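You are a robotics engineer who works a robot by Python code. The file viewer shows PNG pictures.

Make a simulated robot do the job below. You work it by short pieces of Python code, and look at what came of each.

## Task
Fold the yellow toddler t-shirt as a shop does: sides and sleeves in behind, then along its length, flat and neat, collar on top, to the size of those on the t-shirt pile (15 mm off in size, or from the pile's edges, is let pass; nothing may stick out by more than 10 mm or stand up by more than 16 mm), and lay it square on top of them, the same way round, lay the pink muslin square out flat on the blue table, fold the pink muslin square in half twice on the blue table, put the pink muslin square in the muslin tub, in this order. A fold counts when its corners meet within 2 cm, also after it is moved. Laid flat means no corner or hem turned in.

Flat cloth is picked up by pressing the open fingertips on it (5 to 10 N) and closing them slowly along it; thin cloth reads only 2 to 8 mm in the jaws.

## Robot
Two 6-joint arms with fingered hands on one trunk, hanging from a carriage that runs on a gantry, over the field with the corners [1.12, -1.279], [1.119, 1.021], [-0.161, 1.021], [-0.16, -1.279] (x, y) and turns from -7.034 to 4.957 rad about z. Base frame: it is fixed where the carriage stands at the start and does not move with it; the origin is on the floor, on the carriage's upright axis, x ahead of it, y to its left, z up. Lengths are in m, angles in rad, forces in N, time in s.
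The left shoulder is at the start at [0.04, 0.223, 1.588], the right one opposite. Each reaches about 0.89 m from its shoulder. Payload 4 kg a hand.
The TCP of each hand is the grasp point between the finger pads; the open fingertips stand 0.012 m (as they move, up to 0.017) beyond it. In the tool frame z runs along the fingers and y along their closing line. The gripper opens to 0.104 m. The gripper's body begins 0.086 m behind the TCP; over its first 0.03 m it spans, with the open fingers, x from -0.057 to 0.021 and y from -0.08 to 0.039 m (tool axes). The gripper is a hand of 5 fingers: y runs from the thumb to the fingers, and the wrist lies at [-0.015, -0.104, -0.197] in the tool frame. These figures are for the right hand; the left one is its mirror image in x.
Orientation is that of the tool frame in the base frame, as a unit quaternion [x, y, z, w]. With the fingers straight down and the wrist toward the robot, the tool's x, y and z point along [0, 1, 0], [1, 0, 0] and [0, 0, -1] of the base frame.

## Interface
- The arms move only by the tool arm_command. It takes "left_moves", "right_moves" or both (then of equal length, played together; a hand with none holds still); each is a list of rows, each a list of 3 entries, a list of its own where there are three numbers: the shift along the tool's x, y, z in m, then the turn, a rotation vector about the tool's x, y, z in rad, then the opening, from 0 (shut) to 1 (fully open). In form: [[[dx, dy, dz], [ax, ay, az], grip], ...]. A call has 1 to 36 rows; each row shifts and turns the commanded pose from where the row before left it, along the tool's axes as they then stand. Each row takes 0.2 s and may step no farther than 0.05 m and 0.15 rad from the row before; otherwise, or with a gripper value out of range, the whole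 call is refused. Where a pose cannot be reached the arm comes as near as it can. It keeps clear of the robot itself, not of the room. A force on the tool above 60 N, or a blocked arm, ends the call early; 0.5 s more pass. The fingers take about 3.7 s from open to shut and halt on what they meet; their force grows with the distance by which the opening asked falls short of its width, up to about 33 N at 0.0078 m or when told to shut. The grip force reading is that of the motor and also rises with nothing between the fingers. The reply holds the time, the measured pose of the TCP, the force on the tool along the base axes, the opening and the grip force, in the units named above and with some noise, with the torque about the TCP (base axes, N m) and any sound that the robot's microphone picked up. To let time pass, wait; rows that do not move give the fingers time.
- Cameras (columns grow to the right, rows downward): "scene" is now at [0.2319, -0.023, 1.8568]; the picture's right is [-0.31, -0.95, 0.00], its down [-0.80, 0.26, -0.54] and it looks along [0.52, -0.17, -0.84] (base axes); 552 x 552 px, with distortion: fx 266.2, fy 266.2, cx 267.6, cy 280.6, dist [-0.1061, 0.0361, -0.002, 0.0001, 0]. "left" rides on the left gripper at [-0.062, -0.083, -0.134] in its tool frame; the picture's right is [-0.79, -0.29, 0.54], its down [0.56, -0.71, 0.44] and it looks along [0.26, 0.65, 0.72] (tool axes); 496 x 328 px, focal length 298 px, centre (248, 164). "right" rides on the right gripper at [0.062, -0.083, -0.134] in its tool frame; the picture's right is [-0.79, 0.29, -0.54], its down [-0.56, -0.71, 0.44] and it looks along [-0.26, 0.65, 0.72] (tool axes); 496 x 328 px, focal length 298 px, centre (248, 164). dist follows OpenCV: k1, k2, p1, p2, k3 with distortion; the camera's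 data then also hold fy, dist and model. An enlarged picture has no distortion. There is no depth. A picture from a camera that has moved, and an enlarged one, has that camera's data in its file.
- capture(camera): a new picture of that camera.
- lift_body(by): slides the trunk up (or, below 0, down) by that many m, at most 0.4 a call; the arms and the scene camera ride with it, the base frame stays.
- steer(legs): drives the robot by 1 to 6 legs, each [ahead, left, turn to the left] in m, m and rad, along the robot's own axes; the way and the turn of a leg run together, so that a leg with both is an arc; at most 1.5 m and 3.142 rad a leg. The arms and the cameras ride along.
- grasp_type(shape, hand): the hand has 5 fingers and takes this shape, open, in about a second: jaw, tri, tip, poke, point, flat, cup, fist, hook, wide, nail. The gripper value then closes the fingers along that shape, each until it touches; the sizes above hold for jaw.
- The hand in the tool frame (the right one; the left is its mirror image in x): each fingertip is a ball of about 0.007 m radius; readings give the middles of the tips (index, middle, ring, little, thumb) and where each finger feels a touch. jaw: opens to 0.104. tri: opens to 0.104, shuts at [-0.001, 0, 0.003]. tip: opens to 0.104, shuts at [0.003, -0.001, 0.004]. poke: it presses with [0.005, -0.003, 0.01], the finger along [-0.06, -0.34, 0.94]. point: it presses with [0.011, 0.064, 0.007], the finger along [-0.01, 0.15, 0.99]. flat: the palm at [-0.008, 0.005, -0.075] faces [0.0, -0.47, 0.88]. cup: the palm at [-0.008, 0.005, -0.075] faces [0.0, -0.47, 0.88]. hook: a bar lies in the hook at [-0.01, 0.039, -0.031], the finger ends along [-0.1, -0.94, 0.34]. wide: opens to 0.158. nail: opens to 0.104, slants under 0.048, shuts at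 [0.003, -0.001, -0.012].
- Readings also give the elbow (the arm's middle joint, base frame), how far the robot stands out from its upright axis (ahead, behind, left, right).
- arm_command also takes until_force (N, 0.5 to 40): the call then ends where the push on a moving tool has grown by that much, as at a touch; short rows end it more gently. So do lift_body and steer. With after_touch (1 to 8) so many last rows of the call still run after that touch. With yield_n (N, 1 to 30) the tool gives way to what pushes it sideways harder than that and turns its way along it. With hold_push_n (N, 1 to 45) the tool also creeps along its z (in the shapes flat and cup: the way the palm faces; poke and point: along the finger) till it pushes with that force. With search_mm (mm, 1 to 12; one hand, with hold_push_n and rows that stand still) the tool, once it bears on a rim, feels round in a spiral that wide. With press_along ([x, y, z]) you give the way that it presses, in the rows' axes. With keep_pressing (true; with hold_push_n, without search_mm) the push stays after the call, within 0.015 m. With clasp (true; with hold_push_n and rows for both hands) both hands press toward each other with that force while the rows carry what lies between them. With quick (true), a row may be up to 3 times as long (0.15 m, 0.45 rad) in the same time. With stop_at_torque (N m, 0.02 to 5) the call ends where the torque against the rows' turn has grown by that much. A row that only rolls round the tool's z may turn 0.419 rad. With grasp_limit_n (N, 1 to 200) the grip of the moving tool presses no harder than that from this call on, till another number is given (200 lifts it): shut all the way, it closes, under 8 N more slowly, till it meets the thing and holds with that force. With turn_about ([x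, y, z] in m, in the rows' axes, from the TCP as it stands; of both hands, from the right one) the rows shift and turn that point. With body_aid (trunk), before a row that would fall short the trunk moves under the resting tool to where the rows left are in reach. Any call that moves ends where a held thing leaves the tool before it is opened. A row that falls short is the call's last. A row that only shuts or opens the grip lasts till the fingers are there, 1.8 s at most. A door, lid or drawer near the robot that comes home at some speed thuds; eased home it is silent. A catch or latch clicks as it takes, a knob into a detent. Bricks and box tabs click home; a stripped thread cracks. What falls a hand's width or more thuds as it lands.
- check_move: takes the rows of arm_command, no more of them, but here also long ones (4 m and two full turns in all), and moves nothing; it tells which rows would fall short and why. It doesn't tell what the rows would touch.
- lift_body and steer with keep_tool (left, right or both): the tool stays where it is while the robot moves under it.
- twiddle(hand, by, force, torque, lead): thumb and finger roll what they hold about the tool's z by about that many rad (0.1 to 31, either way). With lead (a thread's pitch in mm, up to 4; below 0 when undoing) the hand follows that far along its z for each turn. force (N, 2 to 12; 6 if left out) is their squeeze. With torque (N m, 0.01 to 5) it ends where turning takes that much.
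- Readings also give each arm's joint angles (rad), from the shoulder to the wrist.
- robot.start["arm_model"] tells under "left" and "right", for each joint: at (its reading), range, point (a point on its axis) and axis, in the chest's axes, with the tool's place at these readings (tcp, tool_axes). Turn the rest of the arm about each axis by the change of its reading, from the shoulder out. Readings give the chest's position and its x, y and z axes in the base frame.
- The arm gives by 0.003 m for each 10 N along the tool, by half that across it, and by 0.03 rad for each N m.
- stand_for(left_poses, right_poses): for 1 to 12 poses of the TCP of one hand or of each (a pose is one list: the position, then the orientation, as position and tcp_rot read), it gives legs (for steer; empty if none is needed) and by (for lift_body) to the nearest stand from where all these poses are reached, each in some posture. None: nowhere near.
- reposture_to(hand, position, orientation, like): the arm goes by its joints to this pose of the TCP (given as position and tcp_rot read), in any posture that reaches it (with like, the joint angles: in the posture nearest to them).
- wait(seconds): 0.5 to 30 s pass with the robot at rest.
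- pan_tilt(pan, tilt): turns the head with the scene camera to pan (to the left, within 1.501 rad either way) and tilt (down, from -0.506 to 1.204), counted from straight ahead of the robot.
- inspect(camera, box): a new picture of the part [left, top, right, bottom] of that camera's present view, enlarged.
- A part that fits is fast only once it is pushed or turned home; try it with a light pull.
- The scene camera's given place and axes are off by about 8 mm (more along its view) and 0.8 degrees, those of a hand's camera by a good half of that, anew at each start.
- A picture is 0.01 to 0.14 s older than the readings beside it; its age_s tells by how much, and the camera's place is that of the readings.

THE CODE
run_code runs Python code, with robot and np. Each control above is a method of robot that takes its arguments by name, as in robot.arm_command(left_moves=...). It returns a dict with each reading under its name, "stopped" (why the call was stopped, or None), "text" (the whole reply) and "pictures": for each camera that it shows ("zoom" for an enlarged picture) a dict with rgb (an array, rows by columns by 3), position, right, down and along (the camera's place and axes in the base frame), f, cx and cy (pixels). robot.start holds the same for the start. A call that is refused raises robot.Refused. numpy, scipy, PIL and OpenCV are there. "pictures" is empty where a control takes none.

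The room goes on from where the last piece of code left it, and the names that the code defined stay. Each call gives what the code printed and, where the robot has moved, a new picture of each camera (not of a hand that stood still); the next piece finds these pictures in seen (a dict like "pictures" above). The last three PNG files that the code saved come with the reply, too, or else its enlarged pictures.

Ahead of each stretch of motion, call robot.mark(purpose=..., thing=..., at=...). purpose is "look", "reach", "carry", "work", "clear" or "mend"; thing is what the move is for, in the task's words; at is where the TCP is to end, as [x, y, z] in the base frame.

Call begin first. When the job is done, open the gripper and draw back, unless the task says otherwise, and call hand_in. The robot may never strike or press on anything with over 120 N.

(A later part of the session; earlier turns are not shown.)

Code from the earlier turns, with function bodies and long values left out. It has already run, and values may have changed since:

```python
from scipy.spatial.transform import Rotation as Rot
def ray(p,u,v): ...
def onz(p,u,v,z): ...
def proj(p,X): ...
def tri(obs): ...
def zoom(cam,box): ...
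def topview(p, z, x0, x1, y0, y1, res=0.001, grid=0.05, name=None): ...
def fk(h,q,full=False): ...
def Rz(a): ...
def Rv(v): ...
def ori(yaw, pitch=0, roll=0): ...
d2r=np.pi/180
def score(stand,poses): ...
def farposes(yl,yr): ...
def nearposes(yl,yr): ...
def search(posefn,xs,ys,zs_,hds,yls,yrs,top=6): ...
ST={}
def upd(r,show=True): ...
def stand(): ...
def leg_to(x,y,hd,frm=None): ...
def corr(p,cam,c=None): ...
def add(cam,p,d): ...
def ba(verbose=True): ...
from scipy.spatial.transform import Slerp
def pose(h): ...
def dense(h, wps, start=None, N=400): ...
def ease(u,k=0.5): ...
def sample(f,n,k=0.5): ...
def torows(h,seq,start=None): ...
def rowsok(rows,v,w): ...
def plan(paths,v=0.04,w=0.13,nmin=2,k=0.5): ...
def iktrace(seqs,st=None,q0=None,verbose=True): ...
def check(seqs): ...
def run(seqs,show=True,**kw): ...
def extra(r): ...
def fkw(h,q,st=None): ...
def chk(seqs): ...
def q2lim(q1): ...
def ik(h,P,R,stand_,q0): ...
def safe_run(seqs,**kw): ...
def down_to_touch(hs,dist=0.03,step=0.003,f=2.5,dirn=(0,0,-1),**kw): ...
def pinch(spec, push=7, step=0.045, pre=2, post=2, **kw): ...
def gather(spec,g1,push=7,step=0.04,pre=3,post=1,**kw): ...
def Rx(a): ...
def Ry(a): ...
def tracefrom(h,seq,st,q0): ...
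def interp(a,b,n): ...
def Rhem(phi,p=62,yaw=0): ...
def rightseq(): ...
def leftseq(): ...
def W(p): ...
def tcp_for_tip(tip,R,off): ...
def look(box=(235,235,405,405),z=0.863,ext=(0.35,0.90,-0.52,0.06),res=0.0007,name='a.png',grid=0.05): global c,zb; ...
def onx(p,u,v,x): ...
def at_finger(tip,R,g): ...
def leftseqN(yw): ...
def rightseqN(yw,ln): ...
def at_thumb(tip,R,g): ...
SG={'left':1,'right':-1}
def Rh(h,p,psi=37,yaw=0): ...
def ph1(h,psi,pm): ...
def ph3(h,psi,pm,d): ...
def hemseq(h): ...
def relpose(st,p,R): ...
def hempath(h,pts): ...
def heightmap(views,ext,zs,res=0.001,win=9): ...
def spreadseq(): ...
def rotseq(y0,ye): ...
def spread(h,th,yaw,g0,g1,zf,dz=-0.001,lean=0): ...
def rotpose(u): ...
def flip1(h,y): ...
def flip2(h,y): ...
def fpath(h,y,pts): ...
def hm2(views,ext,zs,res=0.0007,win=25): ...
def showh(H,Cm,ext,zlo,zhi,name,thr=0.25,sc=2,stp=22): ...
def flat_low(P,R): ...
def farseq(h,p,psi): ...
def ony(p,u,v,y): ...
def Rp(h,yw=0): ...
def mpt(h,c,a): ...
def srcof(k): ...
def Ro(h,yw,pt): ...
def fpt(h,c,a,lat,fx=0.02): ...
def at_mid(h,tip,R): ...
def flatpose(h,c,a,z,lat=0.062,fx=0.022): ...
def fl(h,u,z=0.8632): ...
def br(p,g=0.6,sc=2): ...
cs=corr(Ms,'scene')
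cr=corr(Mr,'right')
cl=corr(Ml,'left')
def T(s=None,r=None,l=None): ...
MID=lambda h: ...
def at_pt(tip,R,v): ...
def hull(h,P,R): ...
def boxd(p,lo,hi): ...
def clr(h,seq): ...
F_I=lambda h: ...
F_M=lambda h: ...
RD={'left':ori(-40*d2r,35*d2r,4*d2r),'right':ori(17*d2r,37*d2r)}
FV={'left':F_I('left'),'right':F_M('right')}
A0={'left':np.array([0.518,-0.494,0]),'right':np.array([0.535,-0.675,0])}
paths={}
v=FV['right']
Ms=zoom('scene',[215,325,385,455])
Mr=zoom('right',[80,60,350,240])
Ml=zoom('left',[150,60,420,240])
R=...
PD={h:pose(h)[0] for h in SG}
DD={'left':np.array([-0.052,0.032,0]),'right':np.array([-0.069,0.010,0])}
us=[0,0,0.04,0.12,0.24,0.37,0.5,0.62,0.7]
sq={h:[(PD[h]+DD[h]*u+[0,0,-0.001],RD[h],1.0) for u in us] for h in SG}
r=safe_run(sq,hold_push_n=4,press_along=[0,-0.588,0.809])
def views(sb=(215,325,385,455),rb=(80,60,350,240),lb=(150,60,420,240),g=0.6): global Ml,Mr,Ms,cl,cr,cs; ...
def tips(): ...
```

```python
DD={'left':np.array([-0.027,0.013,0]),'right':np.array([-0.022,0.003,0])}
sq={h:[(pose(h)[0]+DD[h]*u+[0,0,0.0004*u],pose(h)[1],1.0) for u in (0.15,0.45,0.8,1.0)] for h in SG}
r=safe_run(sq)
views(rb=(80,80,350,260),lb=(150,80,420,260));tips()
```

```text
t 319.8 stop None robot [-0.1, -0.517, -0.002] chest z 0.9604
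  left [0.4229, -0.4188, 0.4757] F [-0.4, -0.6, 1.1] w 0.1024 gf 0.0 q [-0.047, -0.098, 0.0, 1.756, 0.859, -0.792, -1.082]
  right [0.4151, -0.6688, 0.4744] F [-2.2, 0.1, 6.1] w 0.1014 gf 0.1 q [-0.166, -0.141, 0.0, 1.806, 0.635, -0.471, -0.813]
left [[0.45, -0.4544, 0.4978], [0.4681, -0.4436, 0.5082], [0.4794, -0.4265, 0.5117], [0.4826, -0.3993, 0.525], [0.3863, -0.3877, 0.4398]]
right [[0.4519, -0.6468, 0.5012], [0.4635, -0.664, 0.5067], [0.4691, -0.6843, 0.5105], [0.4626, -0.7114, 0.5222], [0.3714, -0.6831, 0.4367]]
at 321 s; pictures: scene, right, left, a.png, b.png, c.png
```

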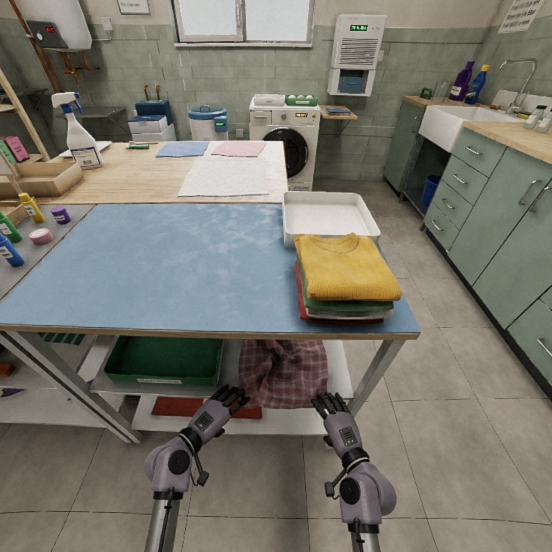

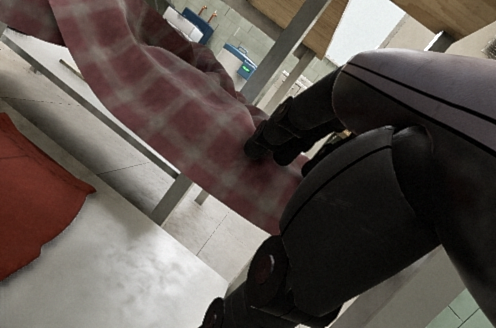

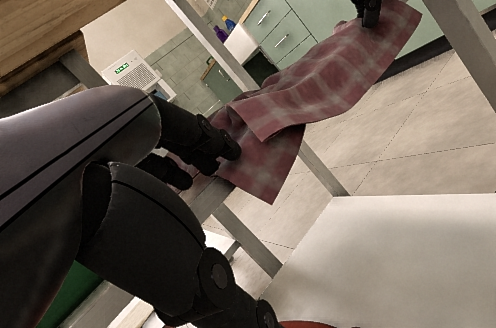

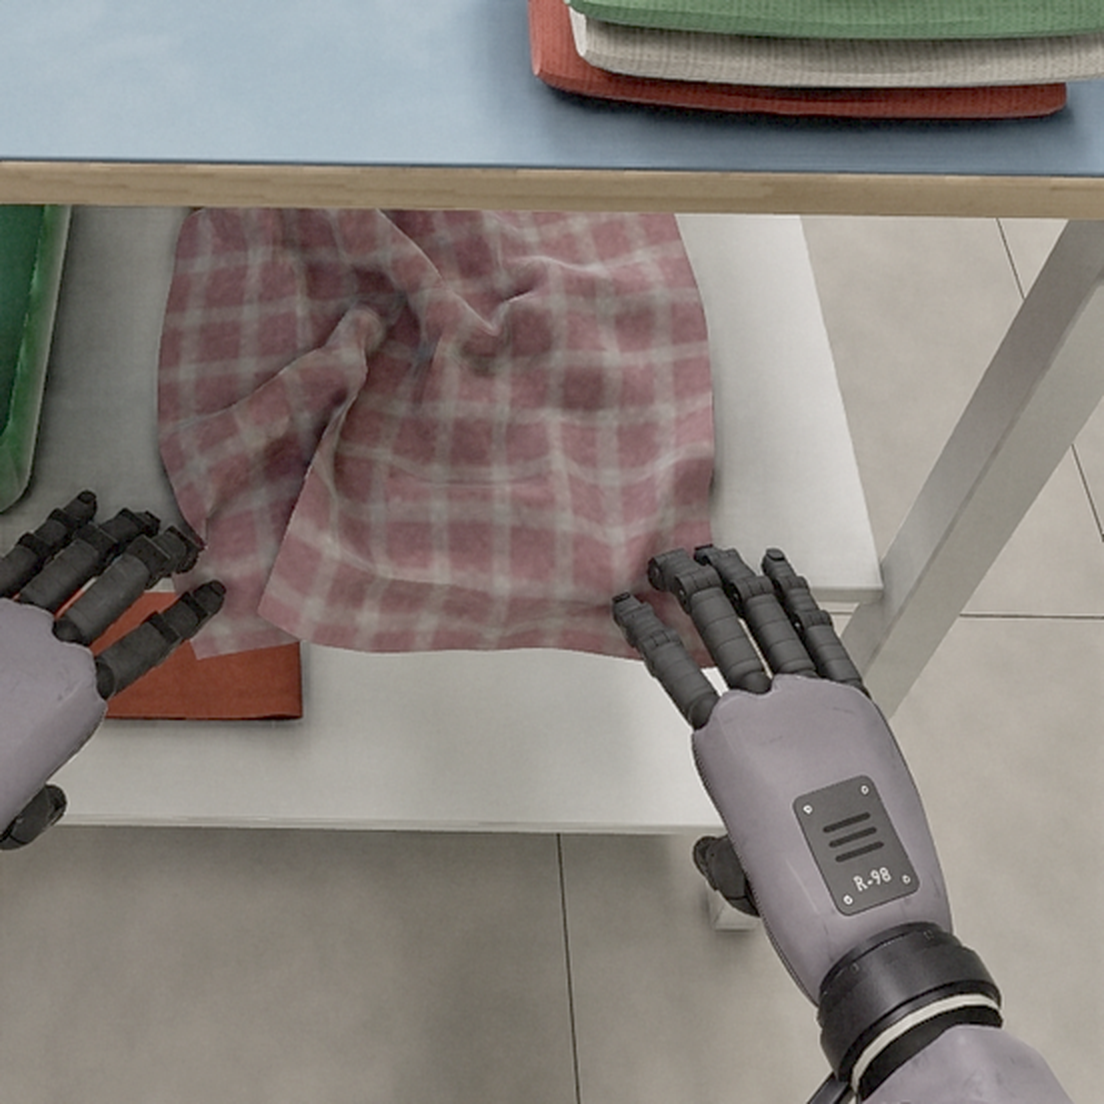

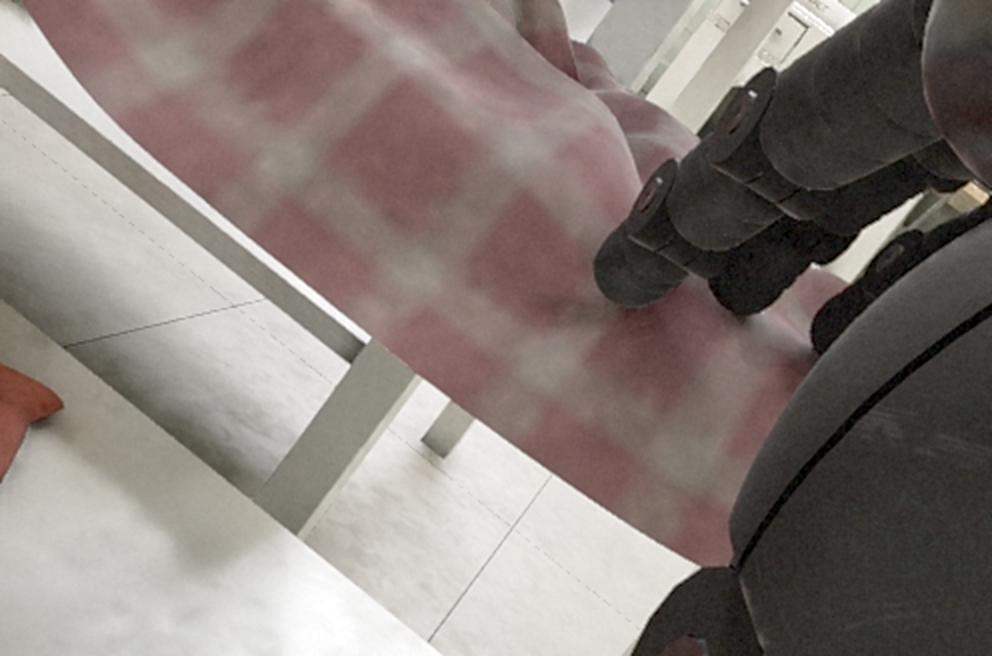

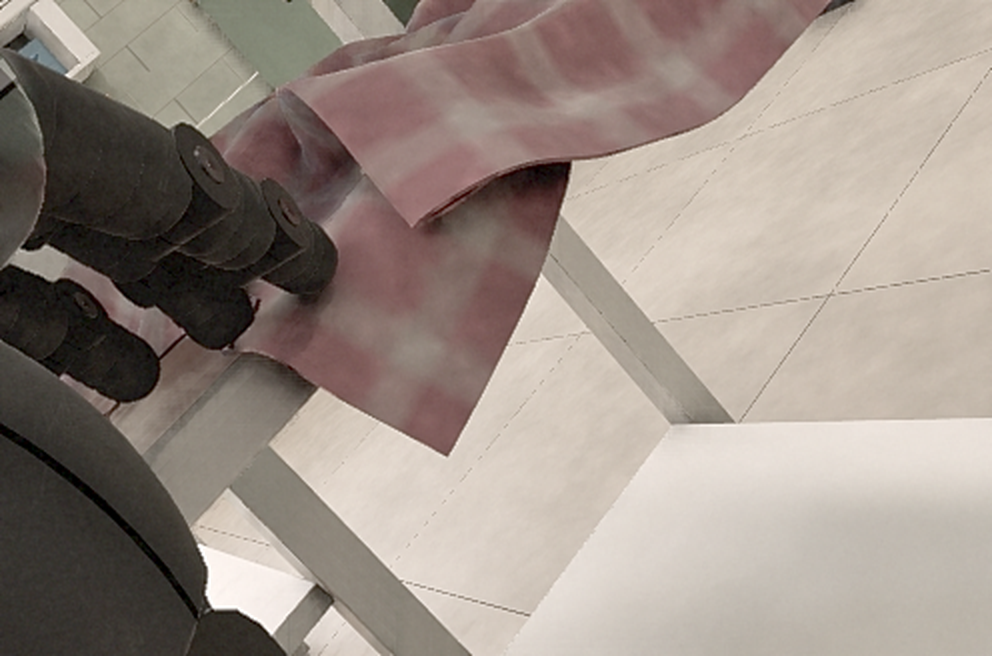

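```python
print('FL',T((197,659),None,(448,457)))
print('Ztip',T((258,612),None,(416,227)))
print('FL edge at shelf',T((176,575),None,(240,351)))
Ml2=zoom('left',[330,0,450,80]);br(Ml2).save('a.png');cl2=corr(Ml2,'left')
Ms2=zoom('scene',[295,375,345,425]);br(Ms2).save('b.png');cs2=corr(Ms2,'scene')
for uv in [(120,132),(370,338),(700,565)]: print('hem',[onx(cr,uv[0]/2,uv[1]/2,x).round(3) for x in(0.43,0.44)])
for uv in [(420,652),(560,648),(640,660),(712,668)]: print('hem s',[onz(cs,uv[0]/2,uv[1]/2,z).round(3) for z in(0.47,0.485)])
```

```text
FL (array([ 0.4419, -0.4496,  0.464 ]), array([0.0024, 0.0024]))
Ztip (array([ 0.4505, -0.4788,  0.4959]), array([0.0016, 0.0016]))
FL edge at shelf (array([ 0.4637, -0.4406,  0.5013]), array([0.0018, 0.0018]))
hem [array([ 0.43 , -0.569,  0.467]), array([ 0.44 , -0.564,  0.464])]
hem [array([ 0.43 , -0.621,  0.467]), array([ 0.44 , -0.619,  0.463])]
hem [array([ 0.43 , -0.683,  0.471]), array([ 0.44 , -0.685,  0.468])]
hem s [array([ 0.443, -0.554,  0.47 ]), array([ 0.438, -0.553,  0.485])]
hem s [array([ 0.446, -0.618,  0.47 ]), array([ 0.441, -0.616,  0.485])]
hem s [array([ 0.442, -0.654,  0.47 ]), array([ 0.436, -0.652,  0.485])]
hem s [array([ 0.439, -0.687,  0.47 ]), array([ 0.433, -0.683,  0.485])]
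at 324 s; pictures: a.png, b.png
```

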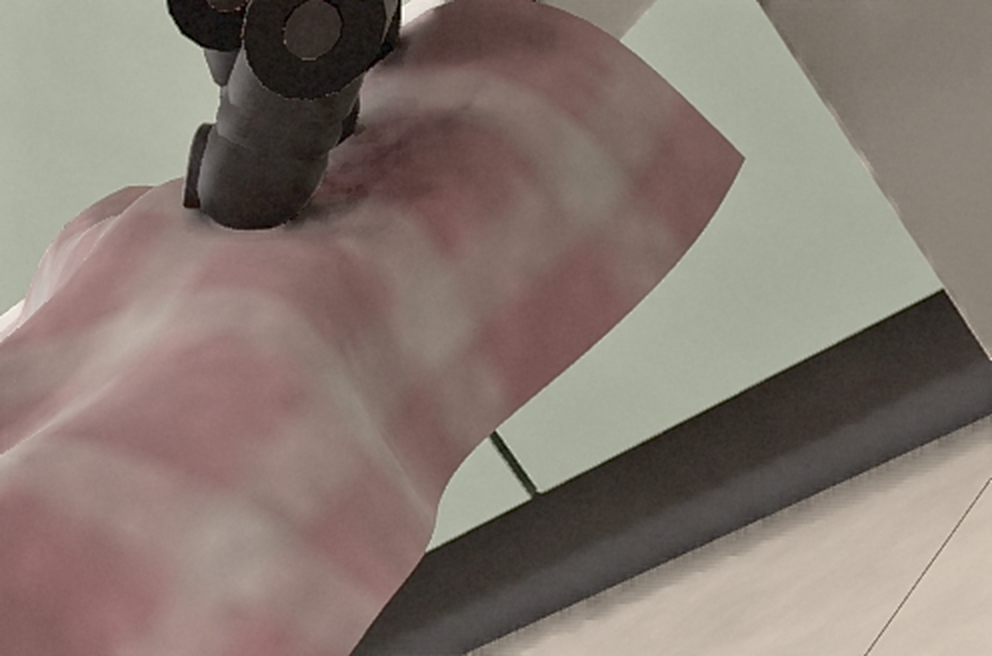

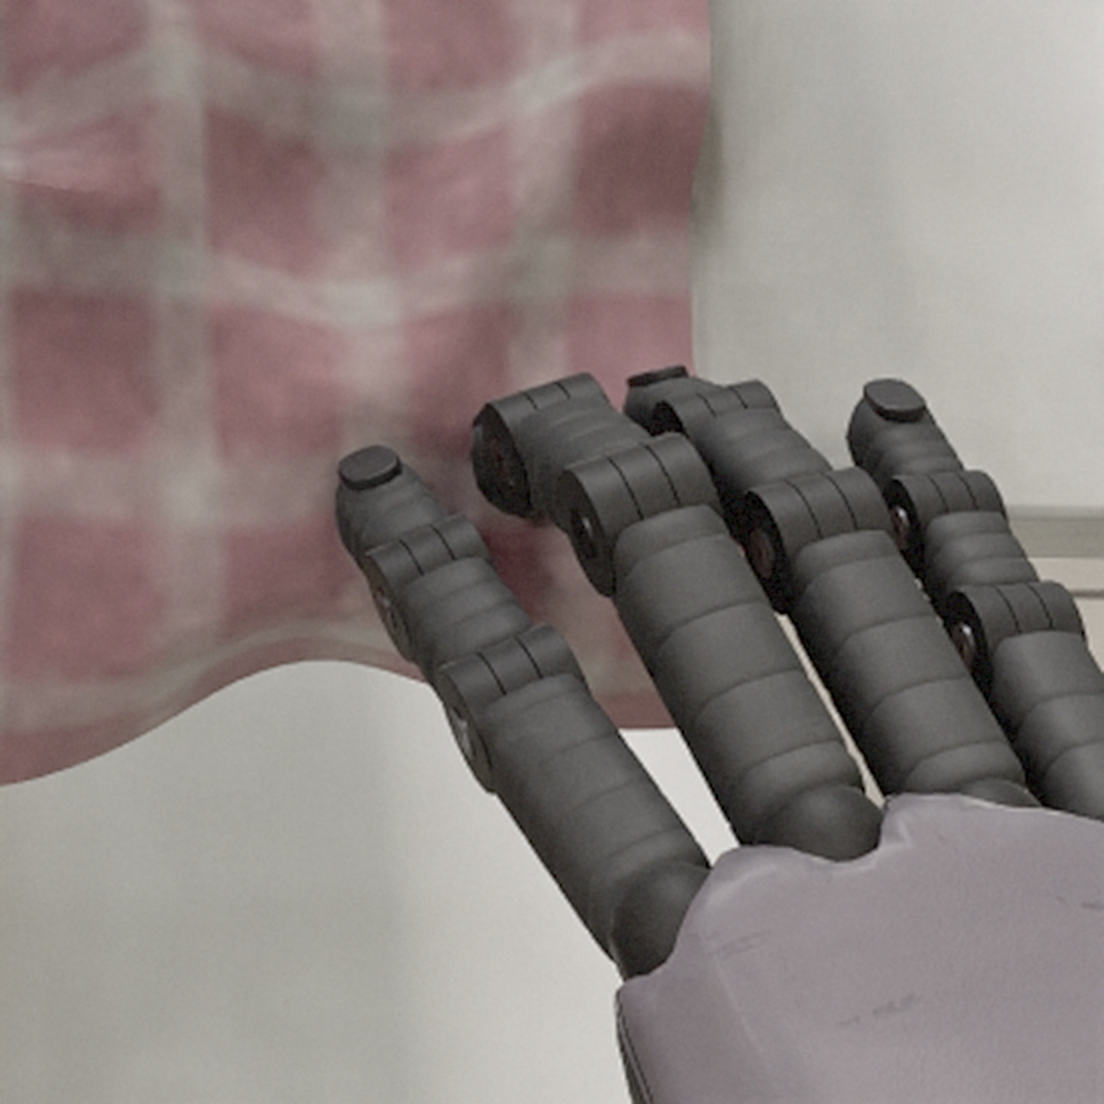

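```python
views(sb=(225,335,355,440),rb=(0,0,350,260),lb=(150,0,480,240));tips()
```

```text
left [[0.45, -0.4544, 0.4978], [0.4681, -0.4436, 0.5082], [0.4794, -0.4265, 0.5117], [0.4826, -0.3993, 0.525], [0.3863, -0.3877, 0.4398]]
right [[0.4519, -0.6468, 0.5012], [0.4635, -0.664, 0.5067], [0.4691, -0.6843, 0.5105], [0.4626, -0.7114, 0.5222], [0.3714, -0.6831, 0.4367]]
at 324 s; pictures: a.png, b.png, c.png
```

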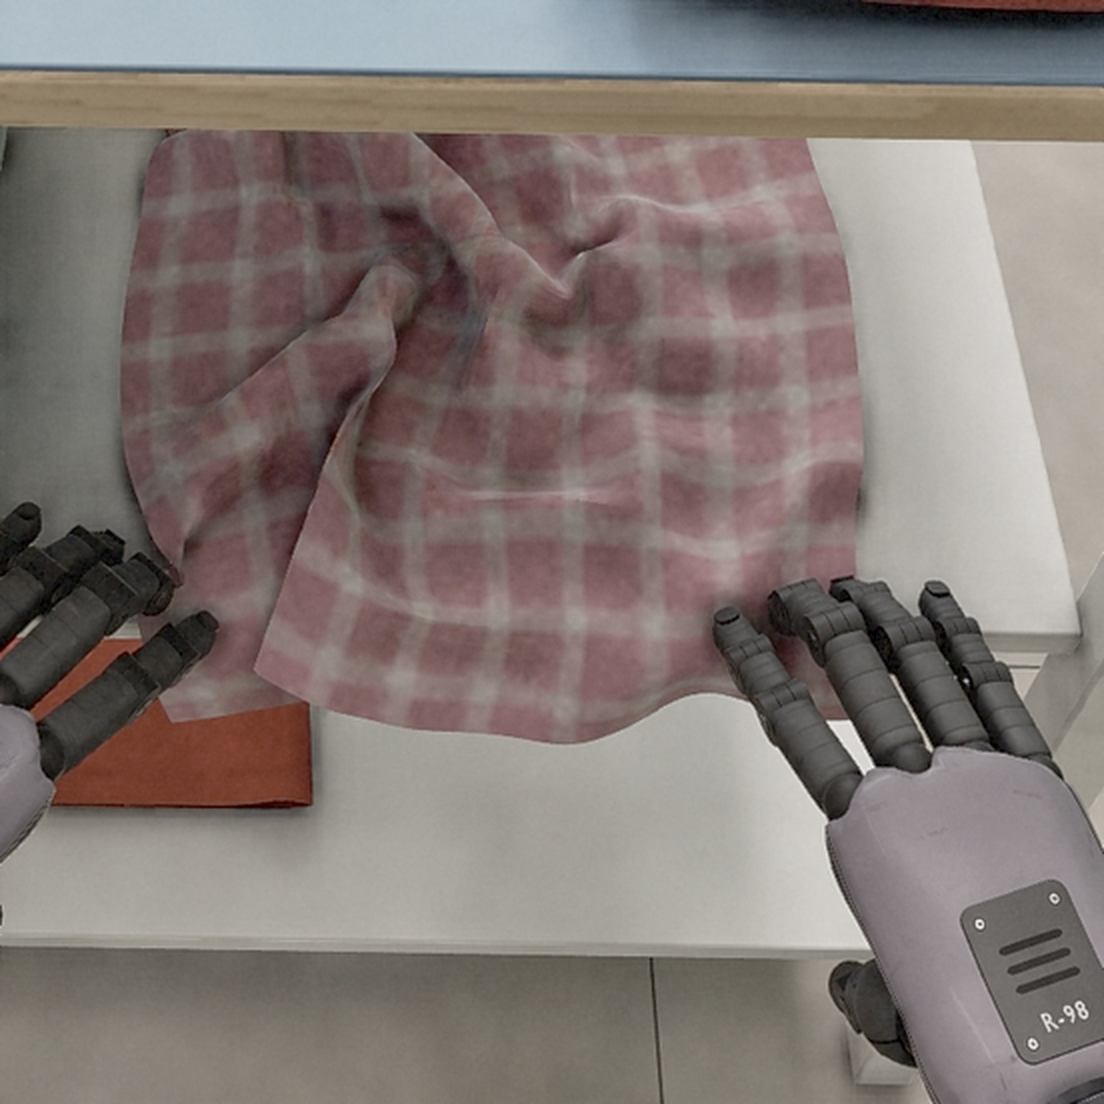

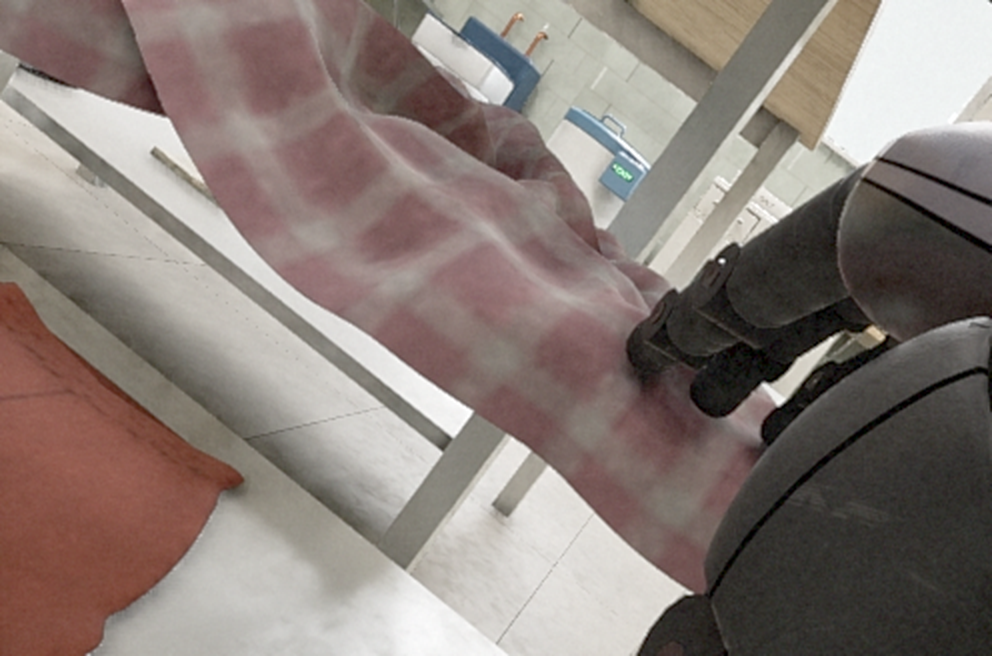

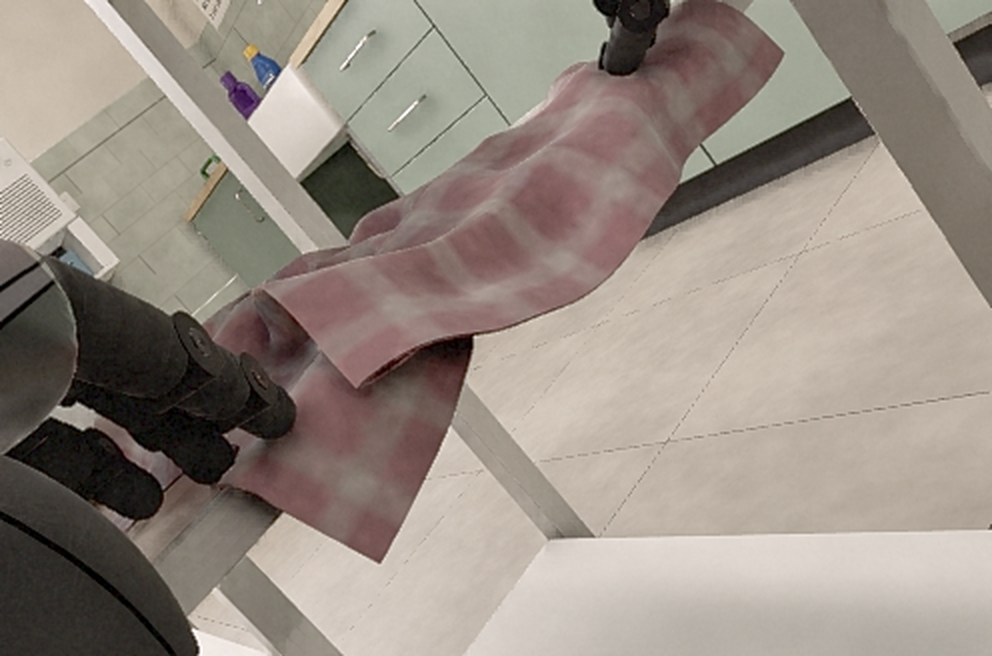

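```python
print('FL',T((172,722),None,(381,563)),'Z',T((254,668),None,(358,389)))
print('FR',[ony(cl,785/2,52/2,y).round(4) for y in(-0.685,-0.69,-0.695)],'side',onz(cs,855/2,560/2,0.503))
RG={'left':ori(-35*d2r,66*d2r,-3*d2r),'right':ori(23*d2r,66*d2r,2*d2r)};YG={'left':-0.458,'right':-0.669}
def rollin(h):
    P,R=pose(h);m0=P+R@F_M(h);S=Slerp([0,1],Rot.from_matrix([R,RG[h]]))
    g1=0.65;Pend=at_thumb([0.452,YG[h],0.443],RG[h],g1);vm=lambda g:np.array([SG[h]*0.010,0.007+0.052*g,0.004])
    m1=Pend+RG[h]@vm(g1);seq=[]
    for u,w,g,dz in [(0.0,0,1,0.005),(0.08,0,1,0.011),(0.22,0.05,1,0.012),(0.4,0.15,1,0.011),(0.58,0.3,0.95,0.009),(0.75,0.5,0.9,0.007),(0.88,0.7,0.85,0.005),(0.96,0.85,0.8,0.003),(1,0.95,0.75,0.002),(1,1,0.70,0.001),(1,1,0.65,0)]:
        Ru=S(u).as_matrix();seq.append((m0+(m1-m0)*w+[0,0,dz]-Ru@vm(g),Ru,g))
    print(h,m1.round(3),[(p+R@[0,-0.007-0.052*g,0.003]).round(3).tolist() for p,R,g in seq])
    return seq
sq={h:rollin(h) for h in SG};iktrace(sq);print(chk(sq),[clr(h,sq[h]) for h in SG])
```

```text
FL (array([ 0.4435, -0.4497,  0.4637]), array([0.0017, 0.0017])) Z (array([ 0.4494, -0.4789,  0.4962]), array([0.0016, 0.0016]))
FR [array([ 0.4431, -0.685 ,  0.4704]), array([ 0.446 , -0.69  ,  0.4694]), array([ 0.4489, -0.695 ,  0.4683])] side [ 0.4866 -0.6888  0.503 ]
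left [ 0.486 -0.47   0.517] [[0.387, -0.388, 0.445], [0.39, -0.391, 0.446], [0.395, -0.396, 0.441], [0.402, -0.404, 0.433], [0.413, -0.417, 0.429], [0.425, -0.43, 0.428], [0.435, -0.441, 0.429], [0.443, -0.449, 0.431], [0.448, -0.454, 0.435], [0.45, -0.457, 0.439], [0.452, -0.458, 0.443]]
right [ 0.488 -0.665  0.517] [[0.372, -0.682, 0.441], [0.375, -0.682, 0.443], [0.382, -0.681, 0.439], [0.391, -0.68, 0.432], [0.405, -0.678, 0.429], [0.42, -0.676, 0.428], [0.432, -0.673, 0.429], [0.441, -0.672, 0.431], [0.447, -0.671, 0.435], [0.45, -0.67, 0.439], [0.452, -0.669, 0.443]]
left n 11 maxerr 0.0000 at 3 margin 0.10 at 0 maxdq 0.29 min|q6| 0.65 min elbow 1.16 end [ 0.14  0.03  0.    1.17  2.2  -0.82 -2.17]
right n 11 maxerr 0.0000 at 8 margin 0.05 at 0 maxdq 0.52 min|q6| 0.36 min elbow 1.21 end [ 0.06  0.16  0.    1.22  2.52 -0.7  -2.35]
['every row is in reach'] [[0.312, 0.021, 0.012], [0.023, 0.319, 0.011]]
at 324 s; pictures: scene
```

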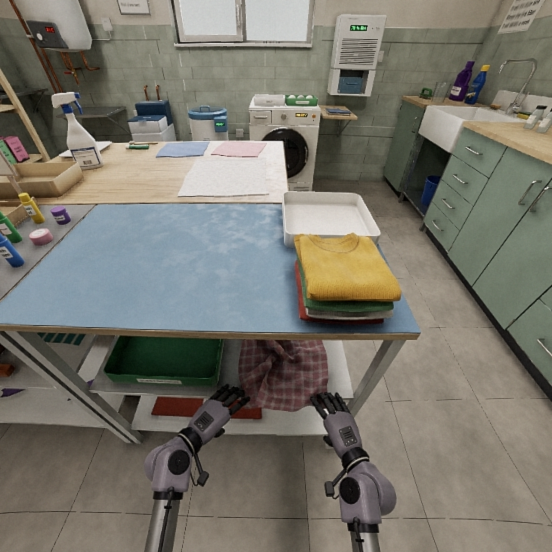

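```python
def rollin(h):
    P,R=pose(h);m0=P+R@F_M(h);S=Slerp([0,1],Rot.from_matrix([R,RG[h]]))
    g1=0.72;Pend=at_thumb([0.452,YG[h],0.443],RG[h],g1);vm=lambda g:np.array([SG[h]*0.010,0.007+0.052*g,0.004])
    m1=Pend+RG[h]@vm(g1);seq=[]
    for u,w,g,dz in [(0.0,0,1,0.006),(0.05,0,1,0.014),(0.14,0.02,1,0.018),(0.25,0.08,1,0.018),(0.36,0.16,1,0.016),(0.47,0.26,1,0.014),(0.59,0.38,0.97,0.012),(0.72,0.53,0.93,0.009),(0.85,0.7,0.88,0.006),(0.95,0.85,0.83,0.004),(1,0.96,0.78,0.002),(1,1,0.72,0)]:
        Ru=S(u).as_matrix();seq.append((m0+(m1-m0)*w+[0,0,dz]-Ru@vm(g),Ru,g))
    return seq
sq={h:rollin(h) for h in SG};iktrace(sq)
robot.mark(purpose='reach',thing='front corners of the pink muslin square',at=[0.442,-0.668,0.498])
r=safe_run(sq)
views(sb=(225,335,355,440),rb=(60,90,380,328),lb=(130,90,450,328));tips()
```

```text
left n 12 maxerr 0.0000 at 2 margin 0.09 at 0 maxdq 0.21 min|q6| 0.65 min elbow 1.19 end [ 0.14  0.02  0.    1.19  2.19 -0.81 -2.15]
right n 12 maxerr 0.0000 at 10 margin 0.05 at 0 maxdq 0.35 min|q6| 0.36 min elbow 1.24 end [ 0.06  0.16  0.    1.24  2.51 -0.69 -2.34]
t 326.6 stop None robot [-0.0999, -0.517, -0.002] chest z 0.9604
  left [0.4646, -0.4664, 0.4839] F [-0.5, -0.5, 0.1] w 0.0713 gf 0.0 q [0.134, 0.024, 0.0, 1.192, 2.185, -0.803, -2.143]
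  right [0.4664, -0.6632, 0.4813] F [0.1, 0.4, 0.3] w 0.0727 gf 0.1 q [0.058, 0.155, 0.0, 1.248, 2.482, -0.672, -2.318]
left [[0.4778, -0.4881, 0.5245], [0.4882, -0.4707, 0.5225], [0.4979, -0.4529, 0.5233], [0.5014, -0.4286, 0.5267], [0.4551, -0.4594, 0.4497]]
right [[0.4827, -0.6456, 0.5177], [0.4915, -0.6637, 0.5213], [0.4963, -0.6829, 0.5214], [0.4945, -0.7081, 0.5256], [0.4521, -0.6683, 0.4419]]
at 328 s; pictures: scene, right, left, a.png, b.png, c.png
```

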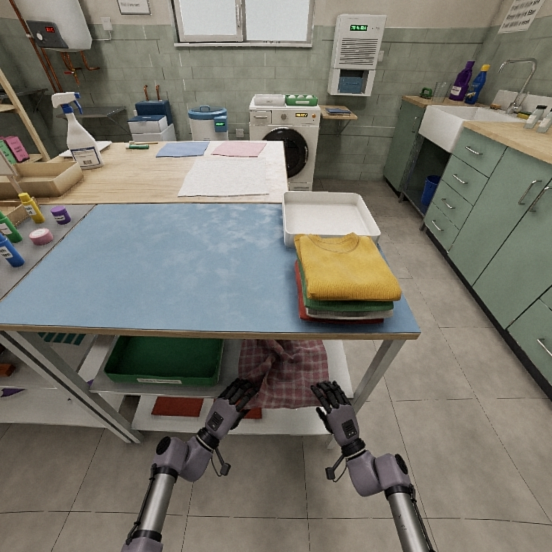

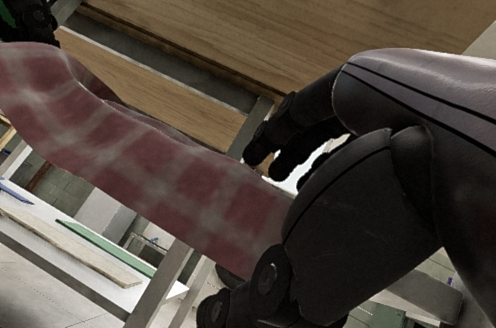

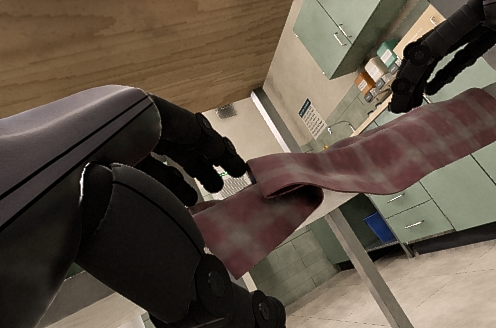

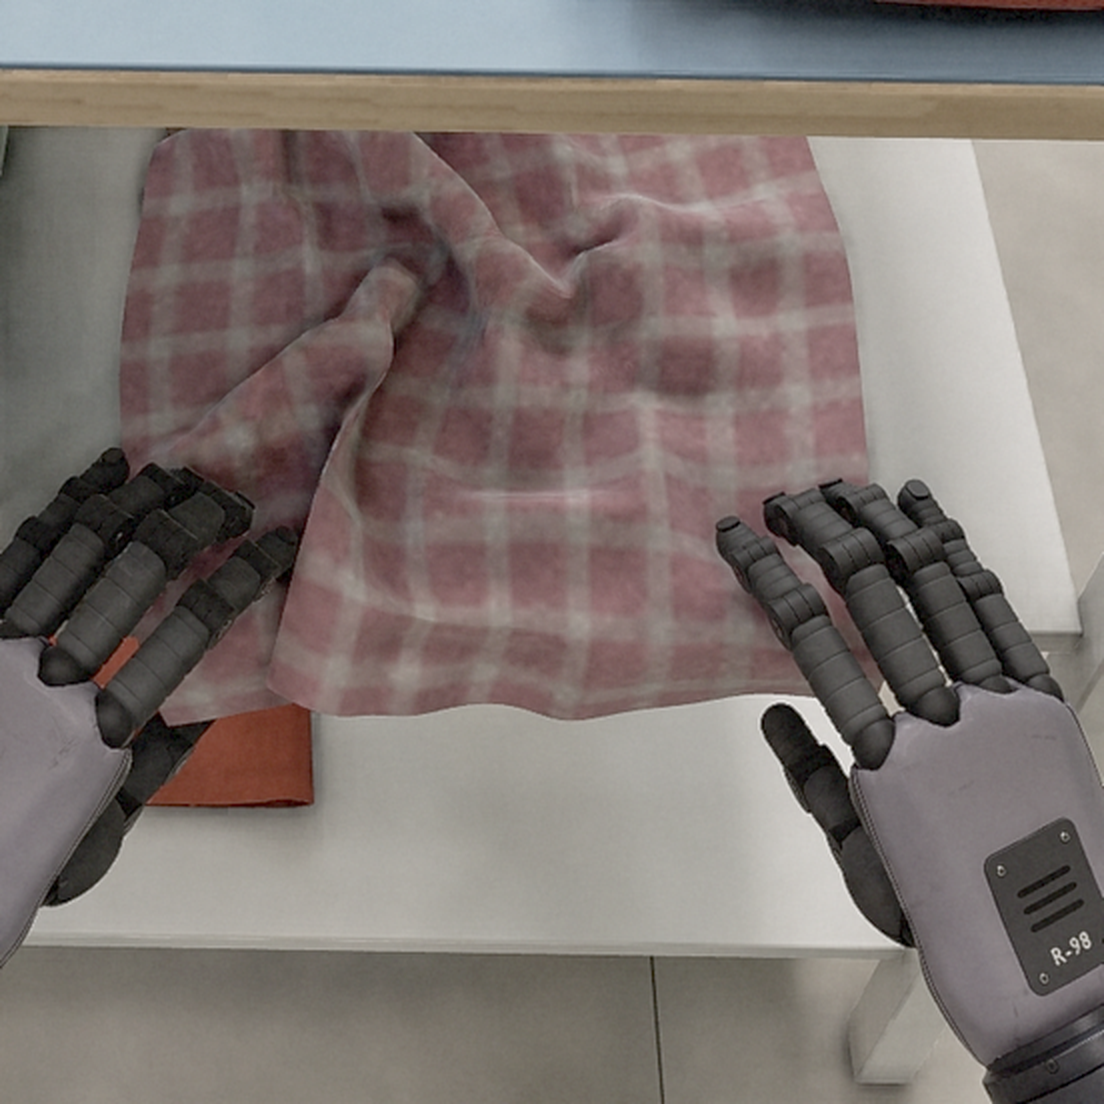

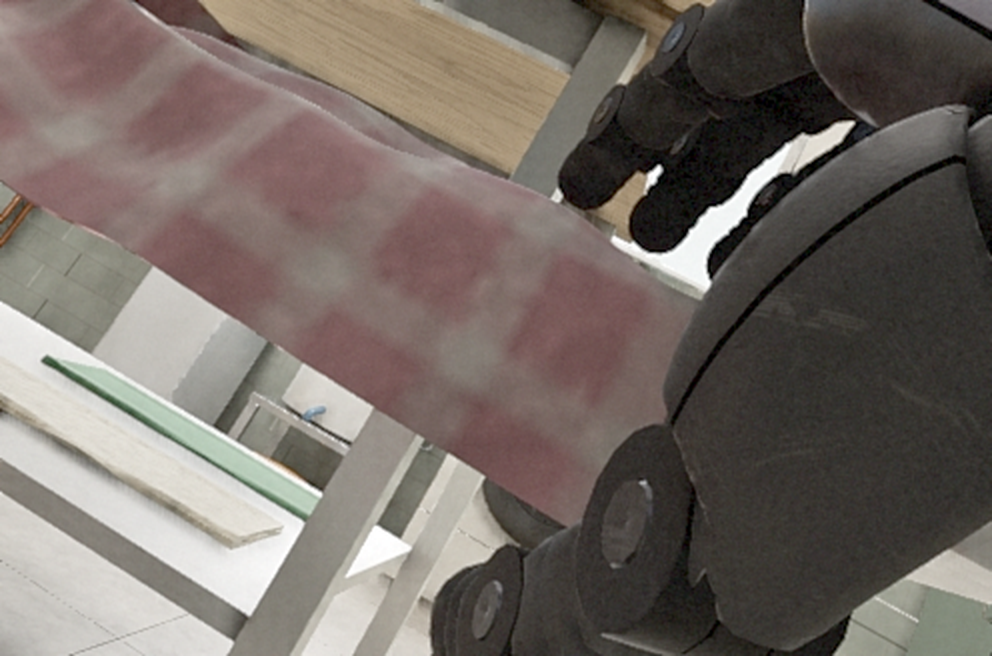

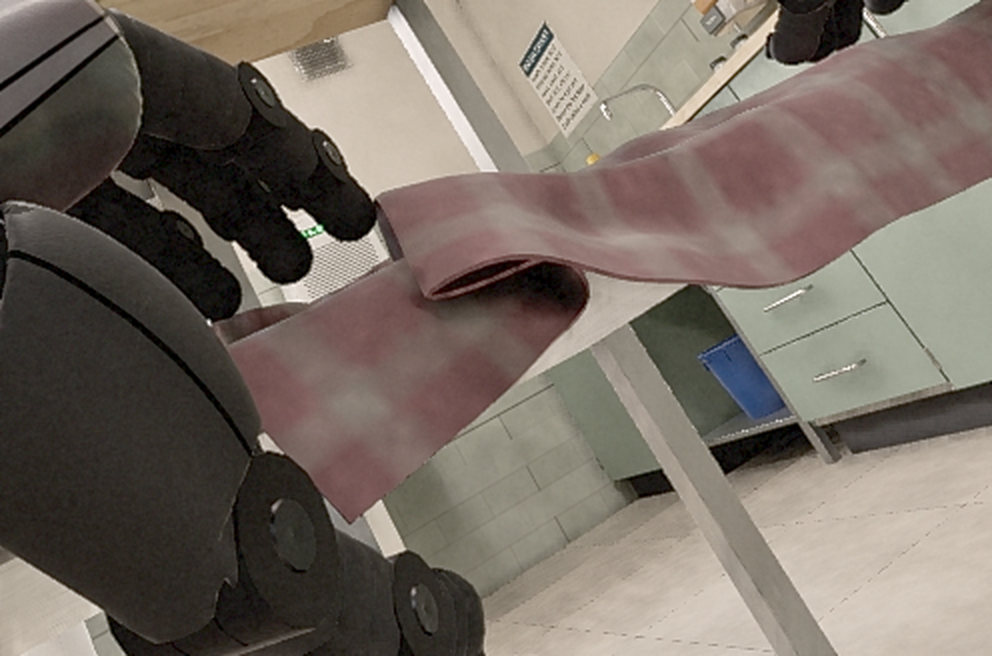

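```python
print('FL',T((166,726),None,(351,522)),'Z',T((268,686),None,(433,297)))
def curve_tri(pa,pts,pb,poly):
    # point of picture a against a polyline in picture b
    poly=np.array(poly,float);out=[]
    dd=np.vstack([poly[i]+(poly[i+1]-poly[i])*u for i in range(len(poly)-1) for u in np.linspace(0,1,25)])
    for q in pts:
        res=[tri([(pa,q[0]/2,q[1]/2),(pb,d[0]/2,d[1]/2)]) for d in dd]
        p,e=min(res,key=lambda t:t[1][0]);out.append(p);print(q,p.round(4),round(float(e[0]),4))
    return out
curve_tri(cs,[(650,708),(720,697),(790,694)],cr,[(150,262),(420,432),(565,527),(700,612)])
print('right side edge',onz(cs,868/2,478/2,0.503),[onz(cs,884/2,682/2,z).round(3) for z in (0.47,0.48)])
```

```text
FL (array([ 0.4414, -0.4478,  0.4629]), array([0.0011, 0.0011])) Z (array([ 0.4456, -0.4824,  0.4905]), array([0.0026, 0.0026]))
(650, 708) [ 0.4516 -0.6182  0.4598] 0.0001
(720, 697) [ 0.4565 -0.6441  0.4584] 0.0005
(790, 694) [ 0.4583 -0.6688  0.4572] 0.0
right side edge [ 0.5162 -0.6977  0.503 ] [array([ 0.458, -0.7  ,  0.47 ]), array([ 0.454, -0.697,  0.48 ])]
at 328 s; pictures: none, as the robot has not moved
```

```python
RG2={'left':ori(-35*d2r,76*d2r,-2*d2r),'right':ori(25*d2r,77*d2r,2*d2r)}
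TR=[(0.456,0.436,.76),(0.467,0.434,.78),(0.477,0.435,.77),(0.479,0.442,.72),(0.474,0.448,.67),(0.465,0.451,.62),(0.455,0.455,.57),(0.447,0.461,.52),(0.441,0.468,.47),(0.437,0.475,.42),(0.435,0.482,.37),(0.434,0.488,.32),(0.434,0.493,.27),(0.434,0.496,.22),(0.434,0.498,.17),(0.434,0.499,.12),(0.434,0.499,.07)]
TL=[(0.455,0.445,.72),(0.457,0.443,.72),(0.459,0.444,.72),(0.460,0.448,.69),(0.458,0.453,.65),(0.454,0.458,.61),(0.449,0.463,.56),(0.444,0.469,.51),(0.440,0.476,.46),(0.438,0.482,.41),(0.436,0.488,.36),(0.436,0.493,.31),(0.436,0.496,.26),(0.436,0.498,.21),(0.436,0.499,.16),(0.436,0.499,.11),(0.436,0.499,.07)]
YG={'left':-0.4605,'right':-0.676}
sq={}
for h,TT in(('left',TL),('right',TR)):
    P,R=pose(h);S=Slerp([0,1],Rot.from_matrix([R,RG2[h]]));y0=(P+R@ST[h+'_fingertips'][4])[1];s=[]
    for i,(x,z,g) in enumerate(TT):
        Ru=S(min(1,(i+1)/3)).as_matrix();s.append((at_thumb([x,np.interp(i,[-1,2],[y0,YG[h]]),z],Ru,g),Ru,g))
    pe=at_thumb([x,YG[h],z],Ru,0.04);s+=[(pe,Ru,0.03),(pe,Ru,0),(pe,Ru,0)];sq[h]=s
    print(h,[(p+R@[0,0.007+0.052*g,0.004])[[0,2]].round(3).tolist() for p,R,g in s])
iktrace(sq);print(chk(sq),[clr(h,sq[h]) for h in SG])
```

```text
left [[0.482, 0.528], [0.48, 0.527], [0.477, 0.53], [0.478, 0.531], [0.475, 0.532], [0.47, 0.533], [0.464, 0.533], [0.458, 0.534], [0.453, 0.536], [0.45, 0.537], [0.447, 0.538], [0.446, 0.538], [0.445, 0.536], [0.444, 0.533], [0.443, 0.528], [0.442, 0.523], [0.441, 0.519], [0.44, 0.516], [0.44, 0.514], [0.44, 0.514]]
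right [[0.487, 0.523], [0.493, 0.525], [0.497, 0.526], [0.498, 0.528], [0.492, 0.529], [0.482, 0.527], [0.471, 0.526], [0.462, 0.527], [0.455, 0.529], [0.45, 0.531], [0.447, 0.533], [0.445, 0.534], [0.443, 0.534], [0.442, 0.532], [0.441, 0.529], [0.44, 0.525], [0.439, 0.52], [0.438, 0.516], [0.438, 0.514], [0.438, 0.514]]
left n 20 maxerr 0.0000 at 1 margin 0.22 at 0 maxdq 0.13 min|q6| 0.80 min elbow 0.86 end [ 0.08  0.05  0.    1.17  2.43 -0.96 -2.35]
right n 20 maxerr 0.0000 at 5 margin 0.14 at 17 maxdq 0.22 min|q6| 0.67 min elbow 0.70 end [ 0.03  0.2   0.    1.16  2.73 -0.95 -2.49]
['every row is in reach'] [[0.313, 0.026, 0.024], [0.003, 0.321, 0.016]]
at 328 s; pictures: scene
```

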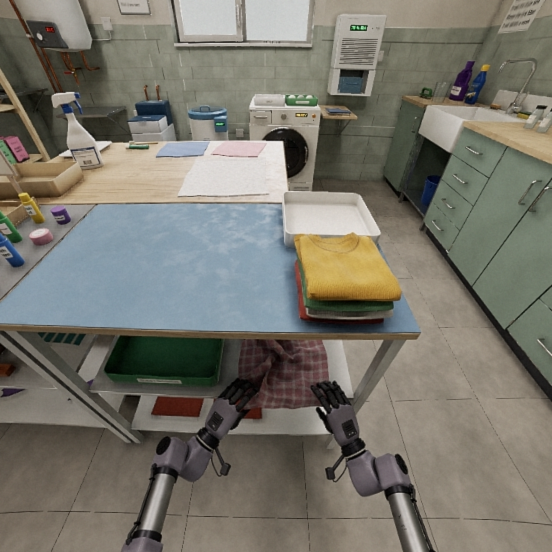

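```python
RG2['right']=ori(21*d2r,76*d2r,2*d2r);YG['right']=-0.674
TR[2]=(0.476,0.435,.77);TR[3]=(0.477,0.442,.72);TR[4]=(0.473,0.448,.67)
sq={}
for h,TT in(('left',TL),('right',TR)):
    P,R=pose(h);S=Slerp([0,1],Rot.from_matrix([R,RG2[h]]));y0=(P+R@ST[h+'_fingertips'][4])[1];s=[]
    for i,(x,z,g) in enumerate(TT):
        Ru=S(min(1,(i+1)/3)).as_matrix();s.append((at_thumb([x,np.interp(i,[-1,2],[y0,YG[h]]),z],Ru,g),Ru,g))
    pe=at_thumb([x,YG[h],z],Ru,0.04);s+=[(pe,Ru,0.03),(pe,Ru,0),(pe,Ru,0)];sq[h]=s
iktrace(sq);print([clr(h,sq[h]) for h in SG]);SQ=sq
r=safe_run({h:s[:12] for h,s in SQ.items()},grasp_limit_n=15)
views(sb=(225,335,355,440),rb=(60,90,380,328),lb=(130,90,450,328));tips()
```

```text
left n 20 maxerr 0.0000 at 1 margin 0.22 at 0 maxdq 0.13 min|q6| 0.80 min elbow 0.86 end [ 0.08  0.05  0.    1.17  2.43 -0.96 -2.35]
right n 20 maxerr 0.0000 at 6 margin 0.10 at 17 maxdq 0.17 min|q6| 0.67 min elbow 0.79 end [-0.    0.18  0.    1.21  2.77 -0.88 -2.56]
[[0.313, 0.026, 0.024], [0.01, 0.321, 0.021]]
t 330.6 stop None robot [-0.0999, -0.517, -0.002] chest z 0.9604
  left [0.4381, -0.4619, 0.5159] F [-0.5, -0.9, 0.3] w 0.0329 gf 0.0 q [0.073, 0.04, 0.0, 1.21, 2.421, -0.937, -2.334]
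  right [0.4368, -0.6728, 0.5112] F [0.4, 0.6, 0.3] w 0.0331 gf 0.1 q [0.005, 0.173, 0.0, 1.208, 2.766, -0.883, -2.559]
left [[0.4409, -0.4738, 0.5362], [0.4525, -0.4594, 0.5393], [0.4587, -0.4424, 0.5378], [0.4625, -0.42, 0.5412], [0.4363, -0.4606, 0.4933]]
right [[0.4428, -0.6632, 0.5309], [0.4482, -0.6787, 0.5333], [0.4523, -0.6968, 0.5311], [0.4493, -0.7201, 0.5354], [0.4336, -0.6737, 0.4893]]
at 331 s; pictures: scene, right, left, a.png, b.png, c.png
```

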